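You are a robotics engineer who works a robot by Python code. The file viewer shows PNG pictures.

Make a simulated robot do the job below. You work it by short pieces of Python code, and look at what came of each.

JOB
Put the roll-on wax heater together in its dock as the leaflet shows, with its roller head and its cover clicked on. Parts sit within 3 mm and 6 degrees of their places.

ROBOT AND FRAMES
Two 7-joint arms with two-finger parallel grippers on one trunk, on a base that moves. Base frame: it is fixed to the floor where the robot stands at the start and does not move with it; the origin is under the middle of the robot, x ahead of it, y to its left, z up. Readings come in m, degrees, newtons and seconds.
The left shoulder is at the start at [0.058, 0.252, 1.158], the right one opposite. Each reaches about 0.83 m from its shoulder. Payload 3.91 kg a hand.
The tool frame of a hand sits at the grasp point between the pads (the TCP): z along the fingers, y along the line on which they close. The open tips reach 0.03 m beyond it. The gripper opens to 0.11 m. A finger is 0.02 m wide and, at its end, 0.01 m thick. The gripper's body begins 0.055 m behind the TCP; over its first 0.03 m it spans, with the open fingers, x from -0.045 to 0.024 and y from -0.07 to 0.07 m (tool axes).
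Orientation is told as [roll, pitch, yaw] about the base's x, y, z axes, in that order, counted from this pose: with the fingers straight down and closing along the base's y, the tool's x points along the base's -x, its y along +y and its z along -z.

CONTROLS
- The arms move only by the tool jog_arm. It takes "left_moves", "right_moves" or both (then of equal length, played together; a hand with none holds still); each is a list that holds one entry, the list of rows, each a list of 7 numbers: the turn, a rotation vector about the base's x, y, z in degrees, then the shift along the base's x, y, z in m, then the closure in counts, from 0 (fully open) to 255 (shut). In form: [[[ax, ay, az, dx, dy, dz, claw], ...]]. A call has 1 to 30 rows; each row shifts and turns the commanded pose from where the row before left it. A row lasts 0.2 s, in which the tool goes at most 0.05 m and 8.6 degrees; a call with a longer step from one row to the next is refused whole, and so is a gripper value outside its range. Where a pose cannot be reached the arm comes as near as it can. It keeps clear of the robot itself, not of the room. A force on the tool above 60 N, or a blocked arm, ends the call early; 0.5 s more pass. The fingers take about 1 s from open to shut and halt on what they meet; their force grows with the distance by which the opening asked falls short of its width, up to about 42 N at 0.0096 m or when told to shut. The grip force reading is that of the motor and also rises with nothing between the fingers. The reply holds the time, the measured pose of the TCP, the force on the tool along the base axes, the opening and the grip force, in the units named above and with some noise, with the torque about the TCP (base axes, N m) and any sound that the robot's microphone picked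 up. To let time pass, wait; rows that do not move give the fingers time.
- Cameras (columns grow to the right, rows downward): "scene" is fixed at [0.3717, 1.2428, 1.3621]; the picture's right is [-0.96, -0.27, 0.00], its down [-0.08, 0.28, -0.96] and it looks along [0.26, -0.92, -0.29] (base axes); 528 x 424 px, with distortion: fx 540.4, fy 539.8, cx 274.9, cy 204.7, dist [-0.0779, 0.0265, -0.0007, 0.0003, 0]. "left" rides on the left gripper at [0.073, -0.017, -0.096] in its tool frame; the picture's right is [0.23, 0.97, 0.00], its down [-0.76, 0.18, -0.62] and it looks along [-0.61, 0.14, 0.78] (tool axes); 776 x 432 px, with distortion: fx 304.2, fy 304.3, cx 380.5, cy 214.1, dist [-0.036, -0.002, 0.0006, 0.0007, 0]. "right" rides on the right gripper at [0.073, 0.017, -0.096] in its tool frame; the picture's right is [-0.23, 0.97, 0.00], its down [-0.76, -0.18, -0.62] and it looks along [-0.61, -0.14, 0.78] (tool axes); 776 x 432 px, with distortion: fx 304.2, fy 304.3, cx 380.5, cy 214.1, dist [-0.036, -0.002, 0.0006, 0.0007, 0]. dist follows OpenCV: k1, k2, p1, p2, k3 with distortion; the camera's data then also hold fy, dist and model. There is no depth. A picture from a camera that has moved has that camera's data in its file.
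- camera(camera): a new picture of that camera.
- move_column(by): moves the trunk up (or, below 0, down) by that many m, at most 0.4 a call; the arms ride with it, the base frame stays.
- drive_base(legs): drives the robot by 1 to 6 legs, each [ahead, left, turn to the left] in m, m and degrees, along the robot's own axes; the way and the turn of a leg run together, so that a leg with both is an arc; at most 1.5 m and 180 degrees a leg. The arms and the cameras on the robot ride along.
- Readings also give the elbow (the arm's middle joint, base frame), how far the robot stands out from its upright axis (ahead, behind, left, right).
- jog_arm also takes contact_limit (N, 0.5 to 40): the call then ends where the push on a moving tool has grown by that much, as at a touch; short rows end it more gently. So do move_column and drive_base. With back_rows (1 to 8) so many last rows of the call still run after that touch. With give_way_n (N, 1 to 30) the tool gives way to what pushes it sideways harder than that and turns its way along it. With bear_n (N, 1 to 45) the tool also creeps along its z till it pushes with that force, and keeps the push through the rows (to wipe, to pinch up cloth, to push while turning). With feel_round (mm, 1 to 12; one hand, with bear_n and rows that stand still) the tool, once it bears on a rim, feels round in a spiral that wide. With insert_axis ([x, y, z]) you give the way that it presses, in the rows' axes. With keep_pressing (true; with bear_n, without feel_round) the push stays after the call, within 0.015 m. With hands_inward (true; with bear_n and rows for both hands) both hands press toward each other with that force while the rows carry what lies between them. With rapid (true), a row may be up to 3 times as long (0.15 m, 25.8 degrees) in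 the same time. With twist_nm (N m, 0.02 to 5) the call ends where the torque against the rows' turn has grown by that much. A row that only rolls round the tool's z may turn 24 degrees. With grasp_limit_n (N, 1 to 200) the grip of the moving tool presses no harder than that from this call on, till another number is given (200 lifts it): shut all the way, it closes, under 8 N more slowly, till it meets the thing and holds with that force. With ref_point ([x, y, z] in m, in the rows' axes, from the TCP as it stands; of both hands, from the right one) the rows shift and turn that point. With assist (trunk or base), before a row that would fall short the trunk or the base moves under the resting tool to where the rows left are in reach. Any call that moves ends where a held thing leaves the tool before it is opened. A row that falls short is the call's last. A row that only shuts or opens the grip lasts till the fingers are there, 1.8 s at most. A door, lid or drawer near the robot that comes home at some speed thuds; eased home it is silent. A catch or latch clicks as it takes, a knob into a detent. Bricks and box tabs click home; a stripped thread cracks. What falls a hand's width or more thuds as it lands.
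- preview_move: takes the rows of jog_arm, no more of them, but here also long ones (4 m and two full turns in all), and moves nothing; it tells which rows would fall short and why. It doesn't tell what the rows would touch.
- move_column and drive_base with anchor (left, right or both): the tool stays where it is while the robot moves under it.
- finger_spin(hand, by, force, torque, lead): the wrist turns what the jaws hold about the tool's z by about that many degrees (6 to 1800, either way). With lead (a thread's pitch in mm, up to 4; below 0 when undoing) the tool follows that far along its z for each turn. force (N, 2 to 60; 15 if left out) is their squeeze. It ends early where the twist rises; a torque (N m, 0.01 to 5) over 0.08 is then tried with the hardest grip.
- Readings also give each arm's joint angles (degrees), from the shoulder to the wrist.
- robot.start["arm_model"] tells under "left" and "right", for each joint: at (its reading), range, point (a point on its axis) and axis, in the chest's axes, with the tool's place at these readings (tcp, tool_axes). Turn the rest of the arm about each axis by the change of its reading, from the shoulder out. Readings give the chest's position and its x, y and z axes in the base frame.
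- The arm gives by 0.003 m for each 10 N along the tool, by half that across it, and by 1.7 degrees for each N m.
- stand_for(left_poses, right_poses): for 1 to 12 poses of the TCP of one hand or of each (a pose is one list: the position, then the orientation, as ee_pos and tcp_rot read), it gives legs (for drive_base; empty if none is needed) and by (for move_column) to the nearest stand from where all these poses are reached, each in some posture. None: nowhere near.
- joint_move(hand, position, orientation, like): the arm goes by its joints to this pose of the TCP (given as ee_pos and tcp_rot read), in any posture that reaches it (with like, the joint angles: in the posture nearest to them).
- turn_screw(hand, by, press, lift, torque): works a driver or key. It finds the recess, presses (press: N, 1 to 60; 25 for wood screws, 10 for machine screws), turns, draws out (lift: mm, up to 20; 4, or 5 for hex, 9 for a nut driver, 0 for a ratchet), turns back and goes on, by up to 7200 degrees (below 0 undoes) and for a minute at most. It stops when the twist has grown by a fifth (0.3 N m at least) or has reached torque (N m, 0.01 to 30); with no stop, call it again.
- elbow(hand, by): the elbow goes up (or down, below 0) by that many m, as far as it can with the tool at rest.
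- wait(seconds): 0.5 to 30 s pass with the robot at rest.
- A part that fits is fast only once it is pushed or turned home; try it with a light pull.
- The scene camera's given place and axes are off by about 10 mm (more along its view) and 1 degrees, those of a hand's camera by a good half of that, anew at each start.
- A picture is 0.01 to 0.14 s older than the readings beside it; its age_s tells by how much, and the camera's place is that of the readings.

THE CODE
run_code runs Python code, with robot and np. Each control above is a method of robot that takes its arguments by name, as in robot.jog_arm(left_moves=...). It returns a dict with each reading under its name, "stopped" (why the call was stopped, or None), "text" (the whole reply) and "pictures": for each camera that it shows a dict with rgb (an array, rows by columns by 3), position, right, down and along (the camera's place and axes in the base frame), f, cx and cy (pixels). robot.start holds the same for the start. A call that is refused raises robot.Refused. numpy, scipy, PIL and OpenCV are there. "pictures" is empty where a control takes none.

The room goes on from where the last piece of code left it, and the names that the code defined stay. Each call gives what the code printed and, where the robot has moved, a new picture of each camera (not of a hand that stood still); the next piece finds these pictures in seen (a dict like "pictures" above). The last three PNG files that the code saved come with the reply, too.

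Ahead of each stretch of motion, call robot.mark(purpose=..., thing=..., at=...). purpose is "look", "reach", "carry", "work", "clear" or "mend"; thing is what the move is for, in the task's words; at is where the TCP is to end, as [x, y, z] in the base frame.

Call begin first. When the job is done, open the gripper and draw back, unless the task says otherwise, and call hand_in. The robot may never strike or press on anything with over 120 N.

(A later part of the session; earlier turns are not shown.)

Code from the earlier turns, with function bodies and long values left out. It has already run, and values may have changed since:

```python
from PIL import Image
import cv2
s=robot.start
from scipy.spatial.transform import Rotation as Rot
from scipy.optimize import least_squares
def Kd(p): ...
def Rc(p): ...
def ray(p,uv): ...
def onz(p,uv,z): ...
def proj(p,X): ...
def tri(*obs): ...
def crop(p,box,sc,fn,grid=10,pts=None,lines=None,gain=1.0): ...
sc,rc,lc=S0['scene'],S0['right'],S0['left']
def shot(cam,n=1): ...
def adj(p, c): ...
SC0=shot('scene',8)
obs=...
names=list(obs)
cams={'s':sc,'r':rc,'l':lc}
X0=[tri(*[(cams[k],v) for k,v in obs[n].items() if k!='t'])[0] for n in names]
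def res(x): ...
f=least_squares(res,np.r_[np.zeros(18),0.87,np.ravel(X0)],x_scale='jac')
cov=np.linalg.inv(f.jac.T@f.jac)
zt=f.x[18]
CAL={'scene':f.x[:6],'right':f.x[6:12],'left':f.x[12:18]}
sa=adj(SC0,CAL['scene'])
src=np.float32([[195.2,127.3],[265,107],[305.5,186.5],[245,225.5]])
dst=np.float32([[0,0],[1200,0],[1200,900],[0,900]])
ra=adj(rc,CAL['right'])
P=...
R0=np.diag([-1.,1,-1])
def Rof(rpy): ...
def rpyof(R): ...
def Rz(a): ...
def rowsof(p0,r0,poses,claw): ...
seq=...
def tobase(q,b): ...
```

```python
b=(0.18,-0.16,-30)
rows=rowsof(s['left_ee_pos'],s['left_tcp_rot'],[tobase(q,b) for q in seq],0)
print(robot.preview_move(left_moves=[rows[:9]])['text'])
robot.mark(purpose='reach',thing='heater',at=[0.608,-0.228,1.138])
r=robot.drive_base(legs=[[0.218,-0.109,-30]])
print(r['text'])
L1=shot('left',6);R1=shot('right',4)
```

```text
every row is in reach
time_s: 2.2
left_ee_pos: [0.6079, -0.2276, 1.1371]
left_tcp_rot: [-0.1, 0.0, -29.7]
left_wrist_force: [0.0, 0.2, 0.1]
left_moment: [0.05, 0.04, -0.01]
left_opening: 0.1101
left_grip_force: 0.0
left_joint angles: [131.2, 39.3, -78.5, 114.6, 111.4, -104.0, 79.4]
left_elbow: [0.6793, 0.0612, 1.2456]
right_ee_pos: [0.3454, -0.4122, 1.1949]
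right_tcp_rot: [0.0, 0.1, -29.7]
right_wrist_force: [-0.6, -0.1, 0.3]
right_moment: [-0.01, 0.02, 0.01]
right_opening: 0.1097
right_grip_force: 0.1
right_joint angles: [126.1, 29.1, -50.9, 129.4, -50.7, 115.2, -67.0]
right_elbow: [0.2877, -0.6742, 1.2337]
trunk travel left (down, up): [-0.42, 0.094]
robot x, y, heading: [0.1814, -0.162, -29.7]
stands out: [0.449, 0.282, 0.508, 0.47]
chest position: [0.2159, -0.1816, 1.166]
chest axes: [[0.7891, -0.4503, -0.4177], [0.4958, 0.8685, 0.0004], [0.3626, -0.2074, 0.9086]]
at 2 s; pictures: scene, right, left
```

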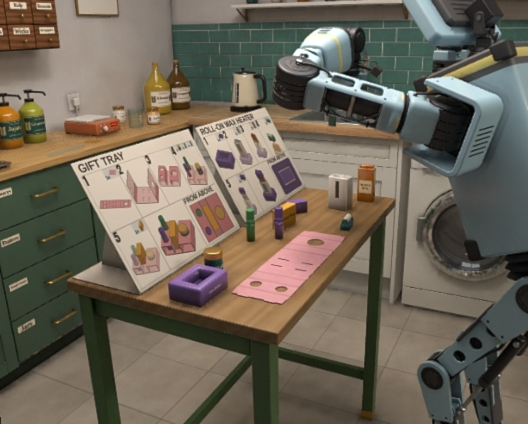

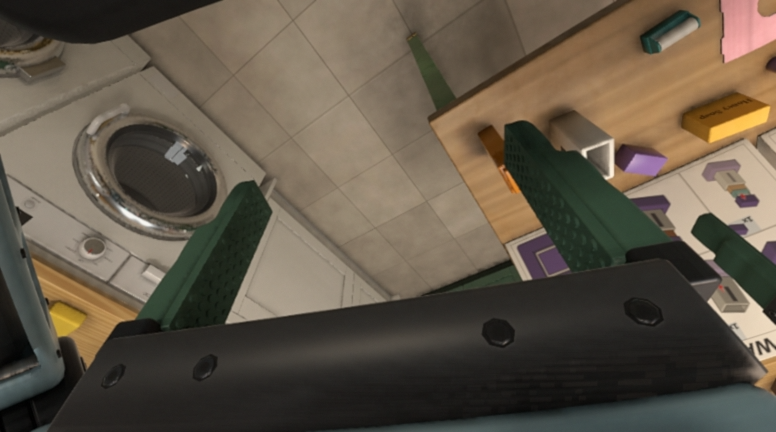

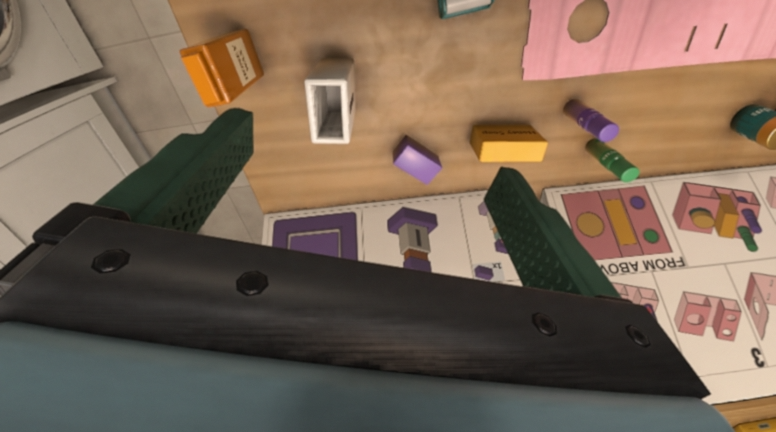

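```python
crop(L1,(170,10,380,160),7,'a.png')
crop(L1,(370,110,570,290),7,'b.png')
crop(R1,(470,0,776,260),5,'c.png')
```

```text
at 2 s; pictures: a.png, b.png, c.png
```

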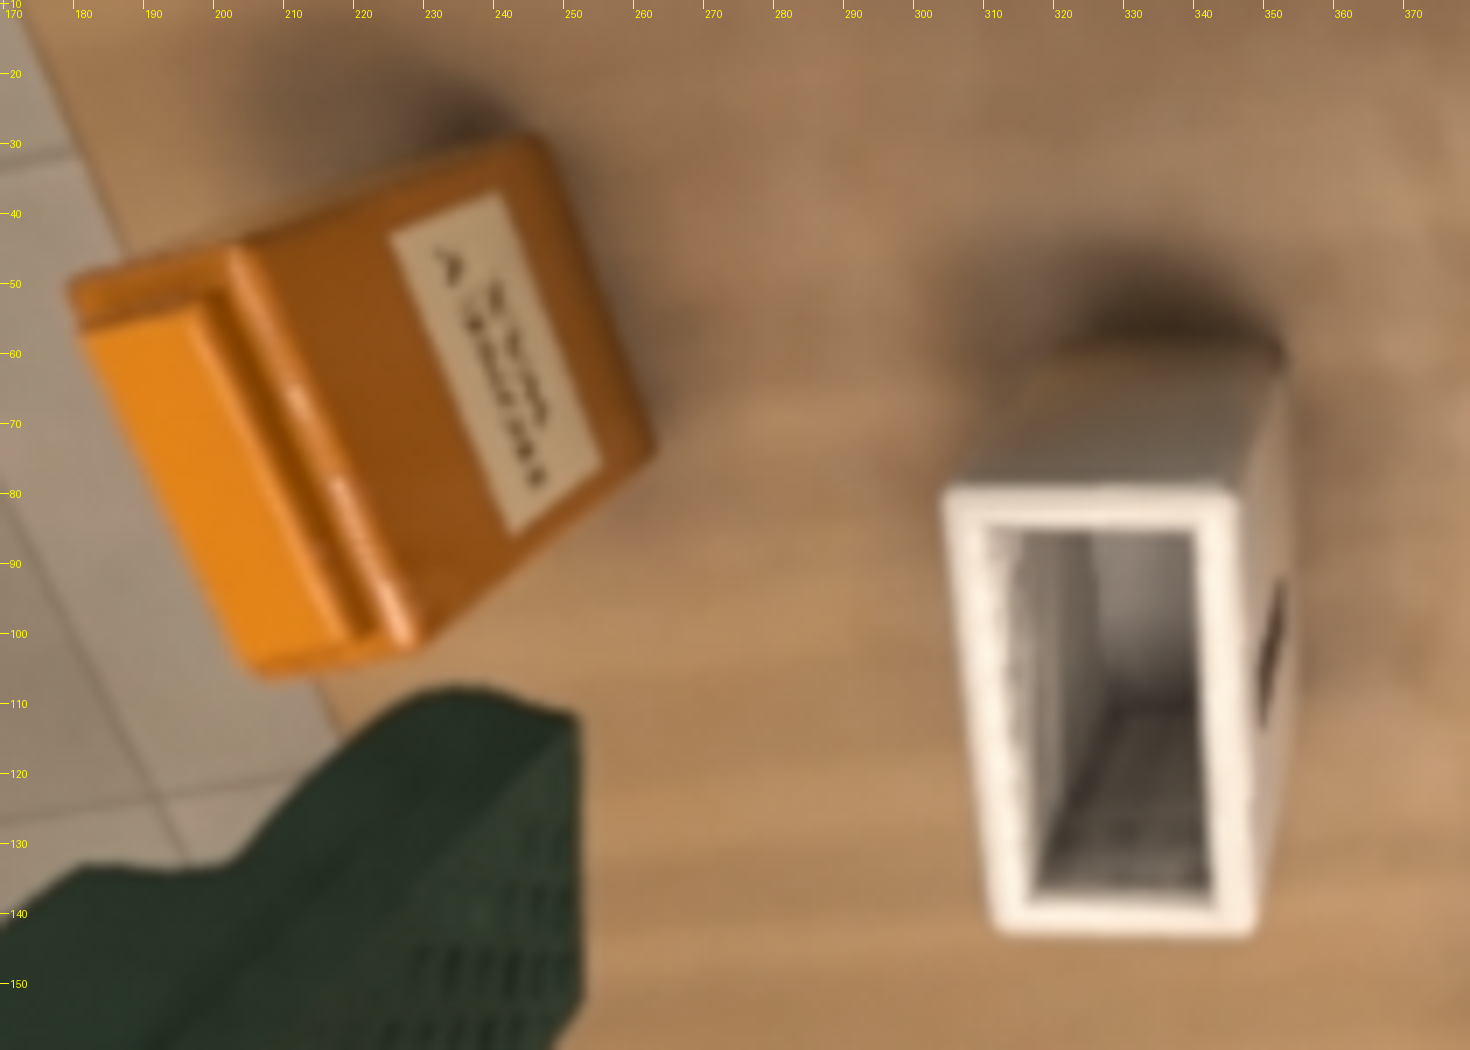

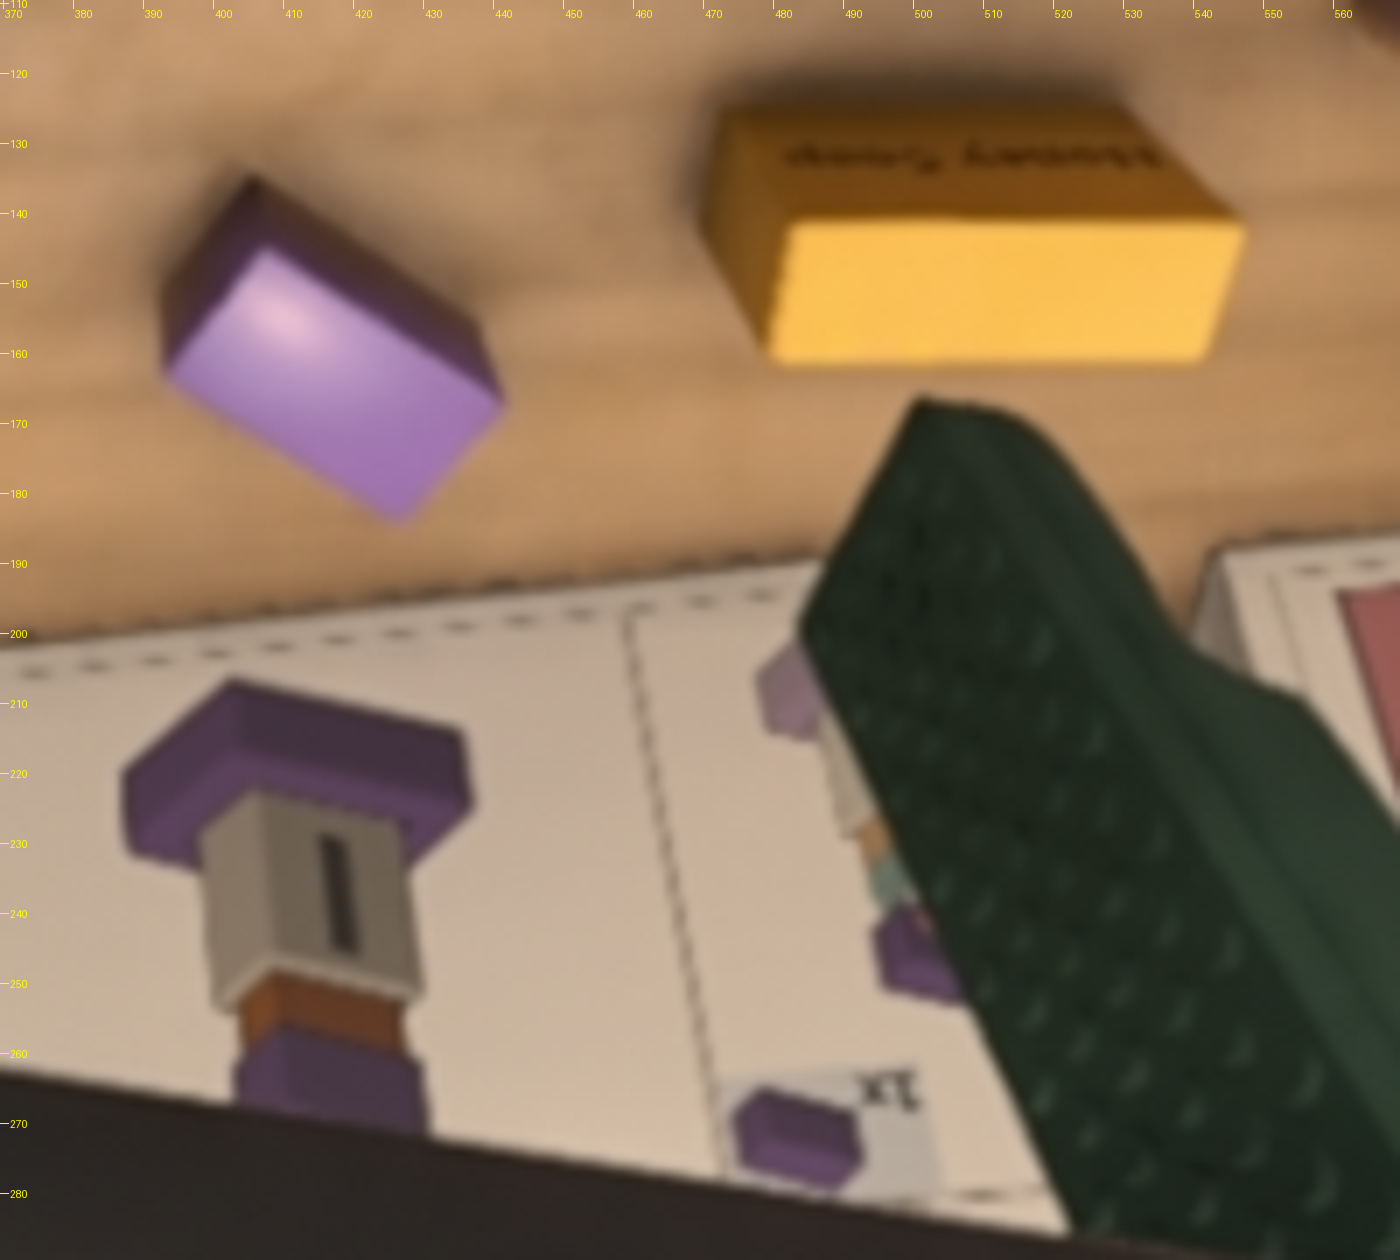

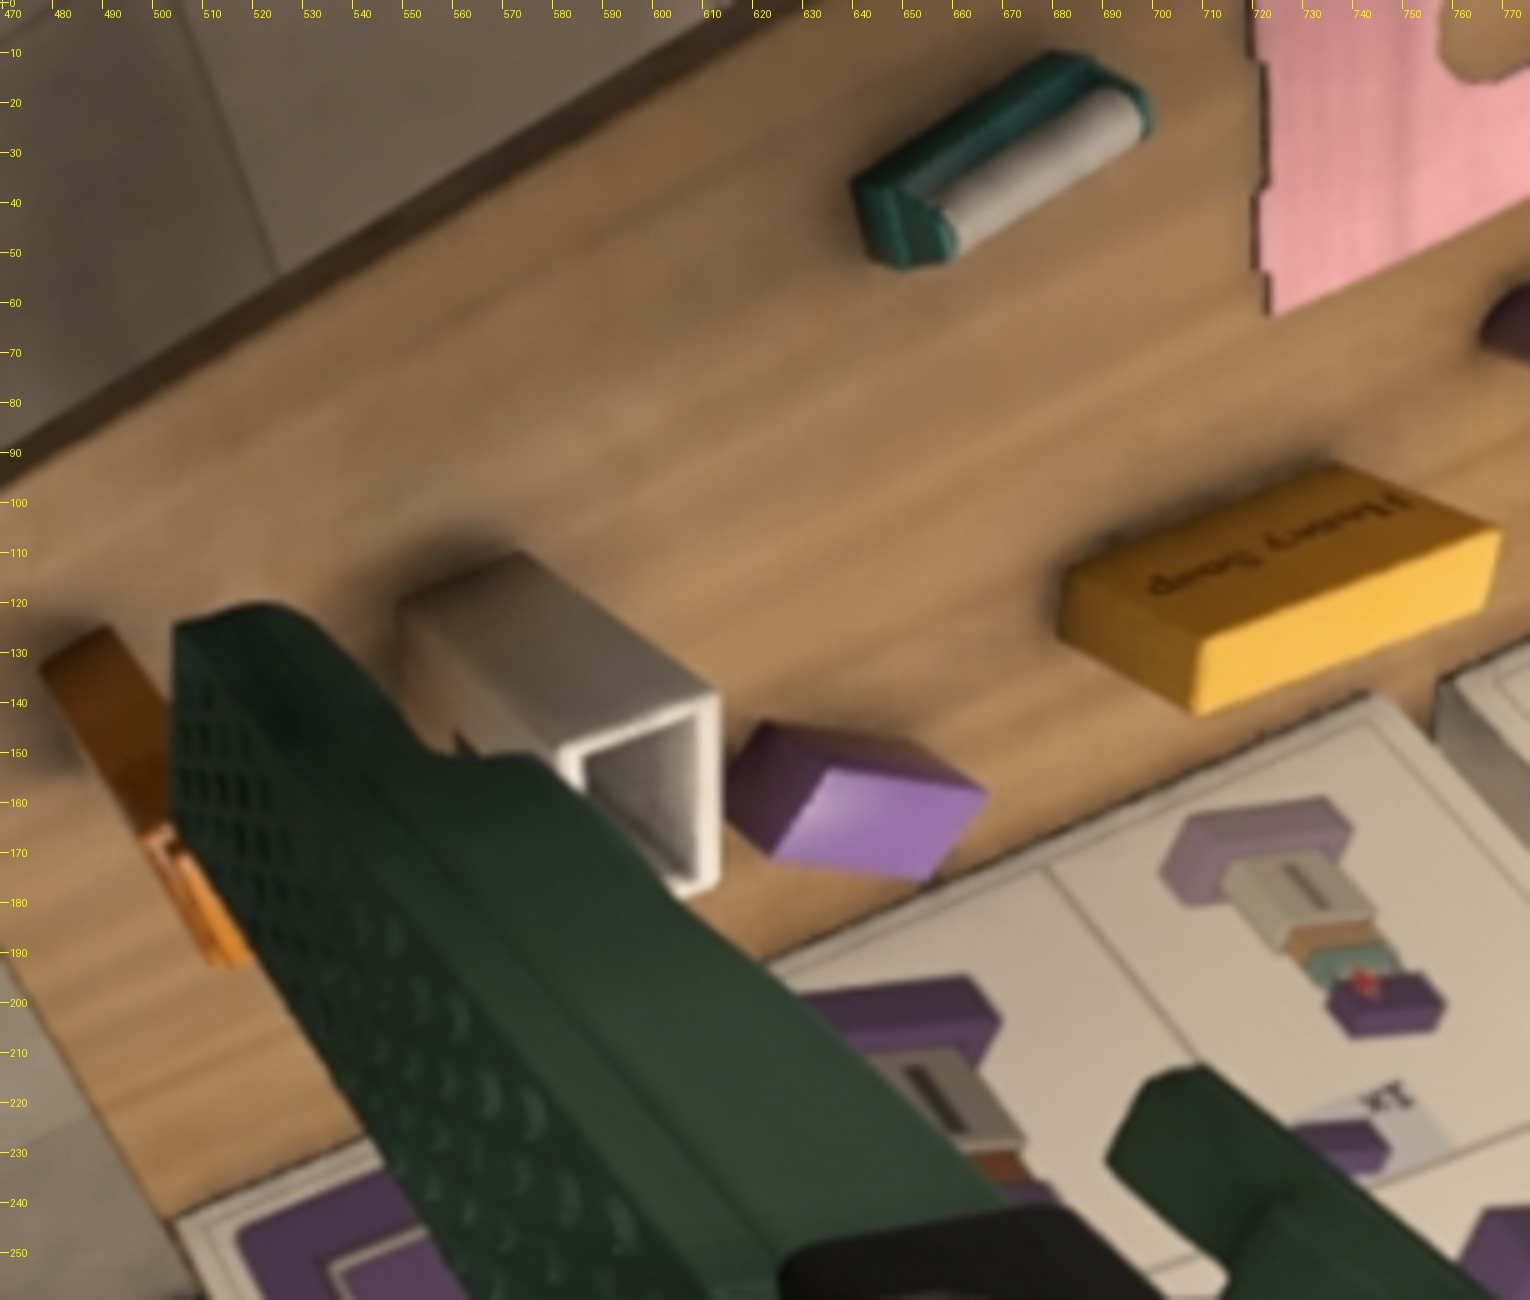

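```python
rr=robot.camera(camera='left');print(rr['text'])
views={'s':('scene',SC0),'r':('right',rc),'l':('left',lc),'L1':('left',L1),'R1':('right',R1)}
obs['hole']['L1']=(588,19.5)
obs['pfr'].update(L1=(523.5,80),R1=(723.5,63))
obs['htnl'].update(L1=(346.6,79),R1=(613.6,137.6))
obs['htfl'].update(L1=(349.3,143.6),R1=(613.6,176.6))
obs['htnr']=dict(s=(351.5,176),r=(334.8,279.7),L1=(303.8,78.6),R1=(580.5,148.6))
obs['htfr']=dict(r=(335.5,301.5),L1=(311,143.2))
obs['hbnl'].update(L1=(353.3,59),R1=(573.6,109.4))
obs['hbnr'].update(R1=(548.5,120))
obs['cbnl'].update(L1=(246.5,28),R1=(491,124.4))
obs['cov'].update(L1=(407.5,144.5),R1=(635,153))
obs['cov2']=dict(L1=(442,167),R1=(667.5,158),r=(409.5,296))
obs['cov3']=dict(L1=(426.5,184.6),R1=(655,175.6))
obs['cov4']=dict(L1=(392.8,163),R1=(623.6,170.6),r=(381,294))
obs['covb']=dict(L1=(405.3,134.2),R1=(622.5,143.4),r=(389.3,274),s=(307,212),t=1)
obs['soap1']=dict(L1=(482.5,141),R1=(709.5,127.6),r=(431.8,290.6),s=(295,203))
obs['soap2']=dict(L1=(547.6,141.3),R1=(770,105.6))
obs['soap3']=dict(L1=(541.8,161.2),R1=(766,121.4))
obs['soap4']=dict(L1=(479,161.8),R1=(708,142.6))
obs['tnr']=dict(s=(394.5,198),R1=(428.5,118),t=1)
def BA(verbose=True,sig={}):
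    names=list(obs);vk=list(views)
    X0=[tri(*[(adj(views[k][1],CAL[views[k][0]]),v) for k,v in obs[n].items() if k!='t'])[0] if len([k for k in obs[n] if k!='t'])>1 else None for n in names]
    cn=['scene','right','left'];nv=len(vk);o=19+6*nv
    def cams_(x): return {k:adj(views[k][1],x[6*cn.index(views[k][0]):][:6]+x[19+6*i:25+6*i]) for i,k in enumerate(vk)}
    idx={k:[j for j,n in enumerate(names) if k in obs[n]] for k in vk}
    uv={k:np.array([obs[names[j]][k] for j in idx[k]],float) for k in vk}
    ti=[j for j,n in enumerate(names) if 't' in obs[n]]
    def res(x):
        C=cams_(x);X=x[o:].reshape(-1,3);r=[]
        for k in vk:
            if idx[k]: r+=list(((proj(C[k],X[idx[k]])-uv[k])/sig.get(k,0.7)).ravel())
        r+=list((X[ti,2]-x[18])/0.0007)
        r+=list(x[:3]/0.7)+list(x[3:6]/np.array([7,7,14]))+list(x[6:9]/0.45)+list(x[9:12]/4)+list(x[12:15]/0.45)+list(x[15:18]/4)
        for i,k in enumerate(vk):
            w=(0.001,0.01) if k=='s' else (0.12,1.0) if k in'rl' else (0.05,0.4)
            r+=list(x[19+6*i:22+6*i]/w[0])+list(x[22+6*i:25+6*i]/w[1])
        return np.array(r)
    f=least_squares(res,np.r_[CAL['scene'],CAL['right'],CAL['left'],zt,np.zeros(6*nv),np.ravel(X0)],x_scale='jac',loss='soft_l1',f_scale=1.5)
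    sd=np.sqrt(np.diag(np.linalg.inv(f.jac.T@f.jac)))
    for i,c in enumerate(cn): CAL[c]=f.x[6*i:6*i+6];print(c,CAL[c],sd[6*i:6*i+6].round(2))
    print('cost',f.cost,'zt',f.x[18],sd[18])
    C=cams_(f.x);PT={n:f.x[o+3*j:o+3*j+3] for j,n in enumerate(names)}
    if verbose:
        for n in names: print(n,PT[n],{k:(proj(C[k],PT[n])[0]-v).round(1).tolist() for k,v in obs[n].items() if k!='t'})
    return PT,f.x[18],C
PT,zt,C=BA()
```

```text
taken
scene [-1.2425 -0.7044  0.4673  4.0615 -1.0619  7.0981] [ 0.23  0.23  0.38  6.36  5.66 10.7 ]
right [-0.1977  0.0608  0.4387  0.788  -0.364   3.8939] [0.26 0.23 0.2  2.52 2.93 2.92]
left [ 0.4697  0.1276 -0.1353 -0.4113  4.1686 -0.6103] [0.32 0.21 0.19 2.82 3.49 3.13]
cost 33.1516060615288 zt 0.8487037544220921 0.003670243180215991
hole [0.6344 0.0043 0.8489] {'s': [0.4, 0.2], 'r': [-0.2, -0.1], 'l': [0.3, -0.1], 'L1': [-0.0, 0.2]}
h2 [0.7059 0.263  0.8488] {'s': [0.0, 0.3], 'l': [-0.1, 0.0]}
h3 [0.6473 0.272  0.8488] {'s': [0.2, 0.4], 'l': [-0.1, 0.2]}
pnl [0.6288 0.3322 0.849 ] {'s': [-0.1, 0.2], 'l': [0.5, 0.0], 'r': [-0.8, -0.2]}
pnr [ 0.5678 -0.0504  0.8487] {'s': [0.4, 0.3], 'r': [0.0, 0.4]}
pfr [ 0.6816 -0.0673  0.8489] {'s': [-0.5, 0.2], 'r': [-0.1, -0.3], 'L1': [-0.3, -0.0], 'R1': [0.2, -0.1]}
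tnl [0.6056 0.4322 0.8472] {'s': [0.1, -3.2], 'r': [0.8, 0.3]}
htnl [ 0.6015 -0.2573  0.9441] {'s': [0.6, 0.2], 'r': [0.1, 0.3], 'l': [0.0, 1.0], 'L1': [-0.2, 0.2], 'R1': [-0.3, -1.2]}
htfl [ 0.6616 -0.2764  0.9448] {'s': [-0.7, -0.1], 'r': [-0.1, -0.2], 'l': [-0.0, 0.8], 'L1': [-0.3, -0.2], 'R1': [-0.1, -0.5]}
hbnl [ 0.6022 -0.2584  0.8486] {'s': [-0.6, 0.4], 'r': [0.1, 0.8], 'l': [0.0, -0.6], 'L1': [-0.2, -0.2], 'R1': [0.3, 0.3]}
hbnr [ 0.5912 -0.294   0.8488] {'s': [-0.4, 0.5], 'r': [0.6, 0.5], 'l': [-0.2, -0.5], 'R1': [-0.1, 0.0]}
hbfl [ 0.6599 -0.2759  0.8487] {'s': [-0.5, -0.5], 'l': [0.1, -0.3]}
win [ 0.6318 -0.2655  0.8851] {'s': [-0.4, -0.5], 'l': [0.1, -0.3]}
win2 [ 0.6317 -0.2653  0.9364] {'s': [-0.2, -0.2], 'l': [0.0, -0.1]}
cbnl [ 0.5375 -0.3618  0.8489] {'s': [-0.7, 0.3], 'r': [-0.0, -0.4], 'L1': [-0.2, 0.1], 'R1': [0.0, -0.2]}
ctop [ 0.5598 -0.3775  0.9602] {'s': [0.2, 0.3], 'r': [0.0, 0.2]}
roll [ 0.5767 -0.1288  0.8785] {'s': [0.2, 0.3], 'r': [0.0, 0.2]}
cov [ 0.7101 -0.2212  0.8814] {'s': [-0.3, -0.2], 'r': [-0.3, -0.5], 'L1': [-0.0, 0.0], 'R1': [0.2, 0.1]}
htnr [ 0.59   -0.2946  0.9441] {'s': [1.0, 0.1], 'r': [0.1, -0.3], 'L1': [-0.1, 0.3], 'R1': [0.1, 0.1]}
htfr [ 0.6497 -0.3137  0.946 ] {'r': [0.0, -0.0], 'L1': [-0.0, 0.0]}
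cov2 [ 0.7534 -0.1849  0.8828] {'L1': [-0.1, 0.0], 'R1': [0.0, -0.1], 'r': [0.1, 0.0]}
cov3 [ 0.7734 -0.2095  0.8845] {'L1': [0.1, -0.2], 'R1': [-0.0, 0.2]}
cov4 [ 0.7294 -0.2452  0.883 ] {'L1': [0.3, -0.1], 'R1': [0.1, 0.3], 'r': [-0.6, -0.3]}
covb [ 0.7102 -0.221   0.8487] {'L1': [0.6, -0.2], 'R1': [-0.4, 0.0], 'r': [-0.4, 0.0], 's': [-0.4, -0.6]}
soap1 [ 0.7214 -0.1339  0.9012] {'L1': [0.1, 0.3], 'R1': [-0.2, -0.1], 'r': [0.3, 0.0], 's': [0.5, 0.0]}
soap2 [ 0.7399 -0.0608  0.906 ] {'L1': [-0.1, 0.1], 'R1': [0.0, -0.1]}
soap3 [ 0.7676 -0.0655  0.9029] {'L1': [-0.1, 0.1], 'R1': [0.0, -0.1]}
soap4 [ 0.7472 -0.1403  0.9018] {'L1': [0.3, -0.3], 'R1': [-0.1, 0.5]}
tnr [ 0.4664 -0.4251  0.8484] {'s': [2.3, -0.5], 'R1': [0.4, 0.3]}
at 2 s; pictures: none, as the robot has not moved
```

```python
from scipy.interpolate import PchipInterpolator
LAST=r
CMD=np.array([*r['left_ee_pos'],0,0,r['left_tcp_rot'][2]],float);CMD[3:5]=r['left_tcp_rot'][:2]
CLAW=0
def path(start,wps,vmax=0.04,wmax=7.5,nmin=2):
    W=np.array([start,*wps],float)
    d=np.maximum(np.linalg.norm(np.diff(W[:,:3],axis=0),axis=1)/vmax,np.linalg.norm(np.diff(W[:,3:],axis=0),axis=1)/wmax)+1e-6
    t=np.r_[0,np.cumsum(d)]
    F=PchipInterpolator(t,W) if len(W)>2 else (lambda u:W[0]+np.outer(u/t[-1],W[1]-W[0]))
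    u=np.linspace(0,t[-1],600);Q=F(u)
    c=np.r_[0,np.cumsum(np.maximum(np.linalg.norm(np.diff(Q[:,:3],axis=0),axis=1)/vmax,np.linalg.norm(np.diff(Q[:,3:],axis=0),axis=1)/wmax))]
    n=max(nmin,int(np.ceil(c[-1]+1.6)))
    v=np.minimum(1,np.minimum(np.arange(1,n+1),np.arange(n,0,-1))/2.5);sN=np.cumsum(v)/v.sum()*c[-1]
    return F(np.interp(sN,c,u))
def brief(r):
    print('t',r['time_s'],'pos',r['left_ee_pos'],r['left_tcp_rot'],'F',r['left_wrist_force'],'M',r['left_moment'],'open',r['left_opening'],r['left_grip_force'],'stopped:',r['stopped'])
    std=('time_s','left_','right_','trunk','robot x','stands out','chest')
    for l in r['text'].split('\n'):
        if not l.startswith(std): print('  >',l)
    print('  q',r['left_joint angles'],'elbow',r['left_elbow'],'chest',r['chest position'])
def go(wps,claw=None,vmax=0.04,wmax=7.5,nmin=2,preview=False,claws=None,**kw):
    global CMD,CLAW,LAST
    Q=path(CMD,wps,vmax,wmax,nmin);c=CLAW if claw is None else claw
    rows=rowsof(CMD[:3],CMD[3:],Q,c)
    if claws is not None:
        for i,row in enumerate(rows): row[6]=claws(i,len(rows))
    if preview:
        print(len(rows),robot.preview_move(left_moves=[rows])['text']);return
    r=robot.jog_arm(left_moves=[rows],**kw);LAST=r;CLAW=rows[-1][6]
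    CMD=Q[-1].copy() if not r['stopped'] else np.array([*r['left_ee_pos'],*r['left_tcp_rot']],float)
    brief(r);print('  cmd',CMD);return r
H=[0.6257,-0.2855]
go([[*H,1.0,0,0,-107.7]],preview=True)
robot.mark(purpose='reach',thing='heater',at=[*H,1.0])
go([[*H,1.0,0,0,-107.7]])
L2=shot('left',6)
```

```text
13 every row is in reach
t 5.2 pos [0.6266, -0.2847, 1.0007] [0.2, -0.3, -107.8] F [-0.5, 0.2, -0.7] M [0.01, 0.0, 0.0] open 0.1101 0.0 stopped: None
  > left joints allow a turn about the tool's z of: [170.0, -170.0]
  q [117.1, 32.8, -86.8, 110.6, 93.3, -93.3, -0.2] elbow [0.691, 0.0178, 1.1691] chest [0.2169, -0.1814, 1.1651]
  cmd [   0.6257   -0.2855    1.        0.        0.     -107.7   ]
at 5 s; pictures: scene, left
```

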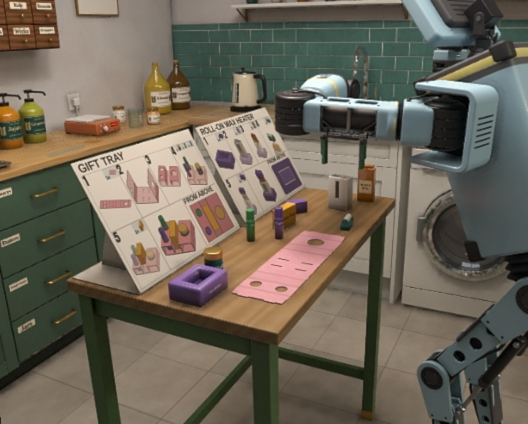

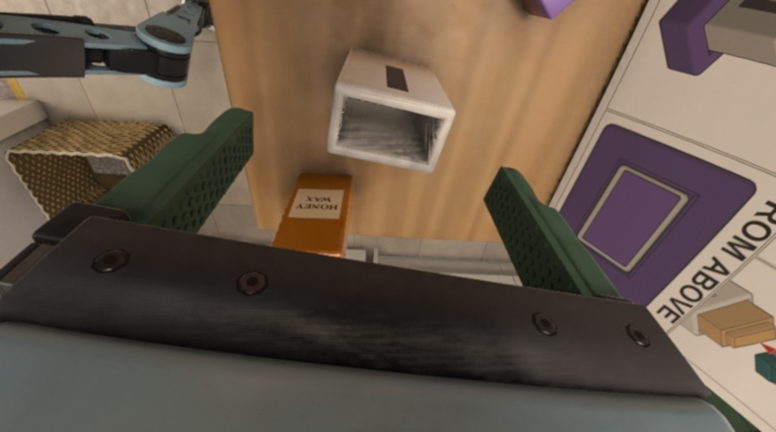

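```python
S2=shot('scene',8)
crop(L2,(270,35,470,225),7,'a.png')
crop(S2,(305,115,395,215),12,'b.png')
crop(L2,(510,0,776,400),3,'c.png',grid=20)
```

```text
at 5 s; pictures: a.png, b.png, c.png
```

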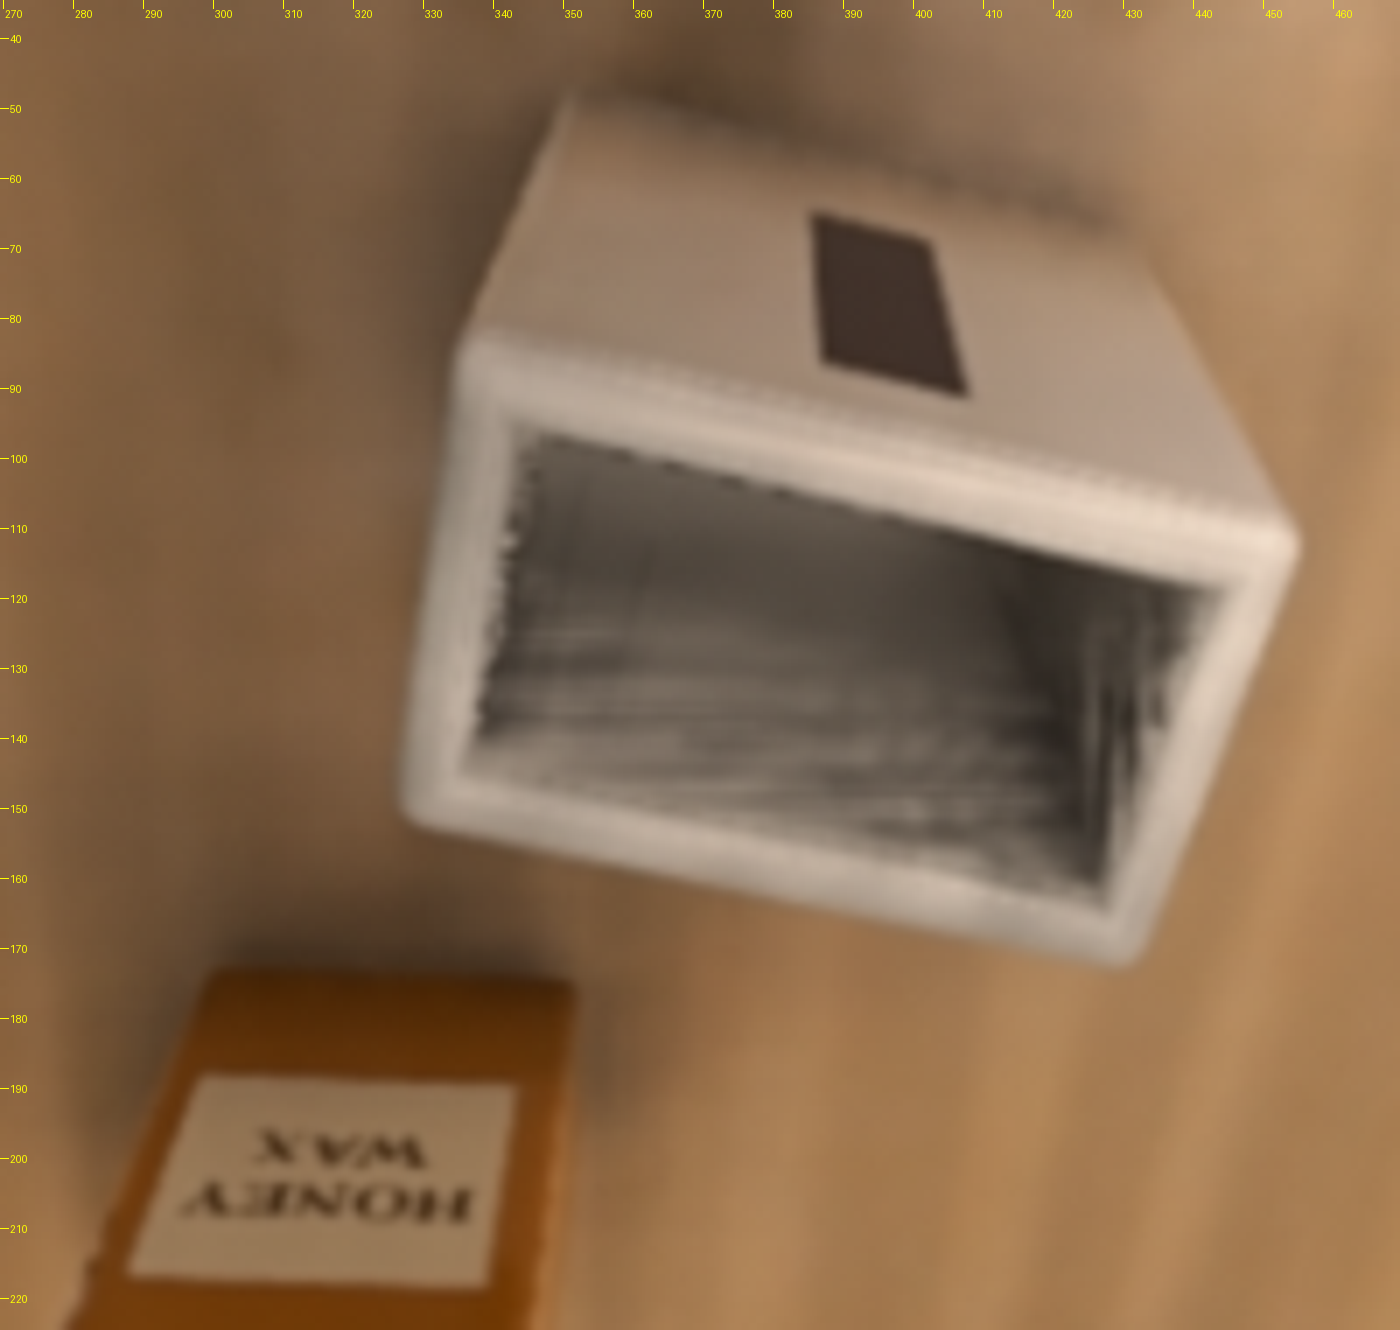

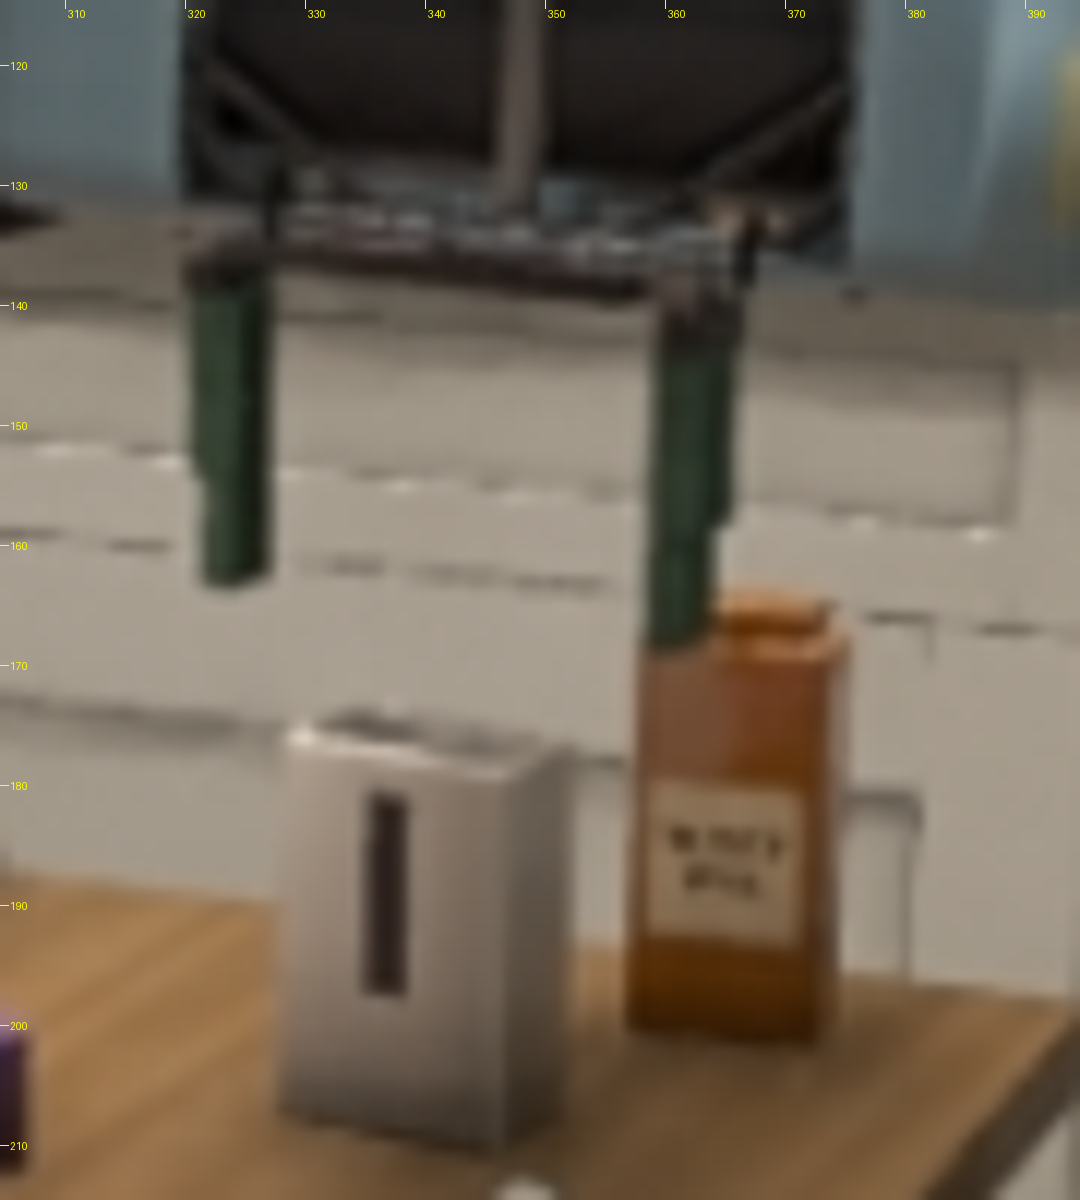

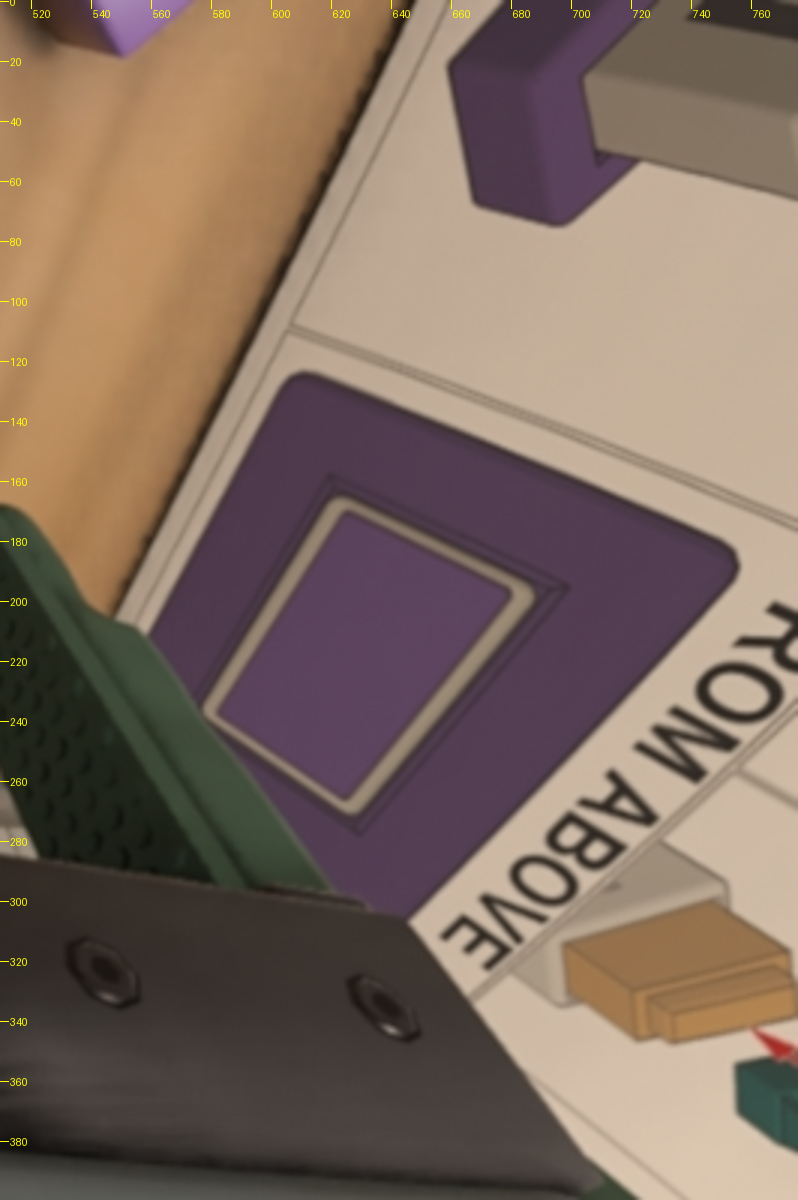

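```python
def mount(r,p):
    R=Rof(r['left_tcp_rot']);return R.T@(np.array(p['position'])-r['left_ee_pos']),Rc(p)@R
print(mount(s,lc));print(mount(LAST,LAST['pictures']['left']) if LAST['pictures'] else None)
print(mount(LAST,L2),mount(r,L1))
ps=[robot.camera(camera='left')['pictures']['left'] for _ in range(5)]
for p in ps: print(p['position'],p['along'],p['right'])
crop(L2,(215,95,275,170),12,'a.png',grid=5,gain=1.5)
crop(L2,(470,150,540,220),12,'b.png',grid=5,gain=1.5)
```

```text
(array([ 0.0712, -0.0173, -0.0964]), array([[ 0.2267,  0.974 ,  0.0006],
       [-0.7621,  0.1778, -0.6226],
       [-0.6065,  0.1407,  0.7826]]))
None
(array([ 0.0727, -0.0148, -0.0963]), array([[ 0.2268,  0.9739,  0.0029],
       [-0.7622,  0.1794, -0.622 ],
       [-0.6063,  0.1388,  0.783 ]])) (array([ 0.0716, -0.0158, -0.0967]), array([[ 0.2278,  0.9737, -0.0018],
       [-0.7621,  0.1772, -0.6227],
       [-0.606 ,  0.1433,  0.7824]]))
[ 0.6346 -0.2104  1.0966] [-0.0518 -0.6244 -0.7794] [ 0.9966 -0.0818 -0.0007]
[ 0.6346 -0.2104  1.0966] [-0.0518 -0.6244 -0.7794] [ 0.9966 -0.0818 -0.0007]
[ 0.6346 -0.2104  1.0966] [-0.0518 -0.6244 -0.7794] [ 0.9966 -0.0818 -0.0007]
[ 0.6346 -0.2104  1.0966] [-0.0518 -0.6244 -0.7794] [ 0.9966 -0.0818 -0.0007]
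[ 0.6346 -0.2104  1.0966] [-0.0518 -0.6244 -0.7794] [ 0.9966 -0.0818 -0.0007]
at 5 s; pictures: a.png, b.png
```

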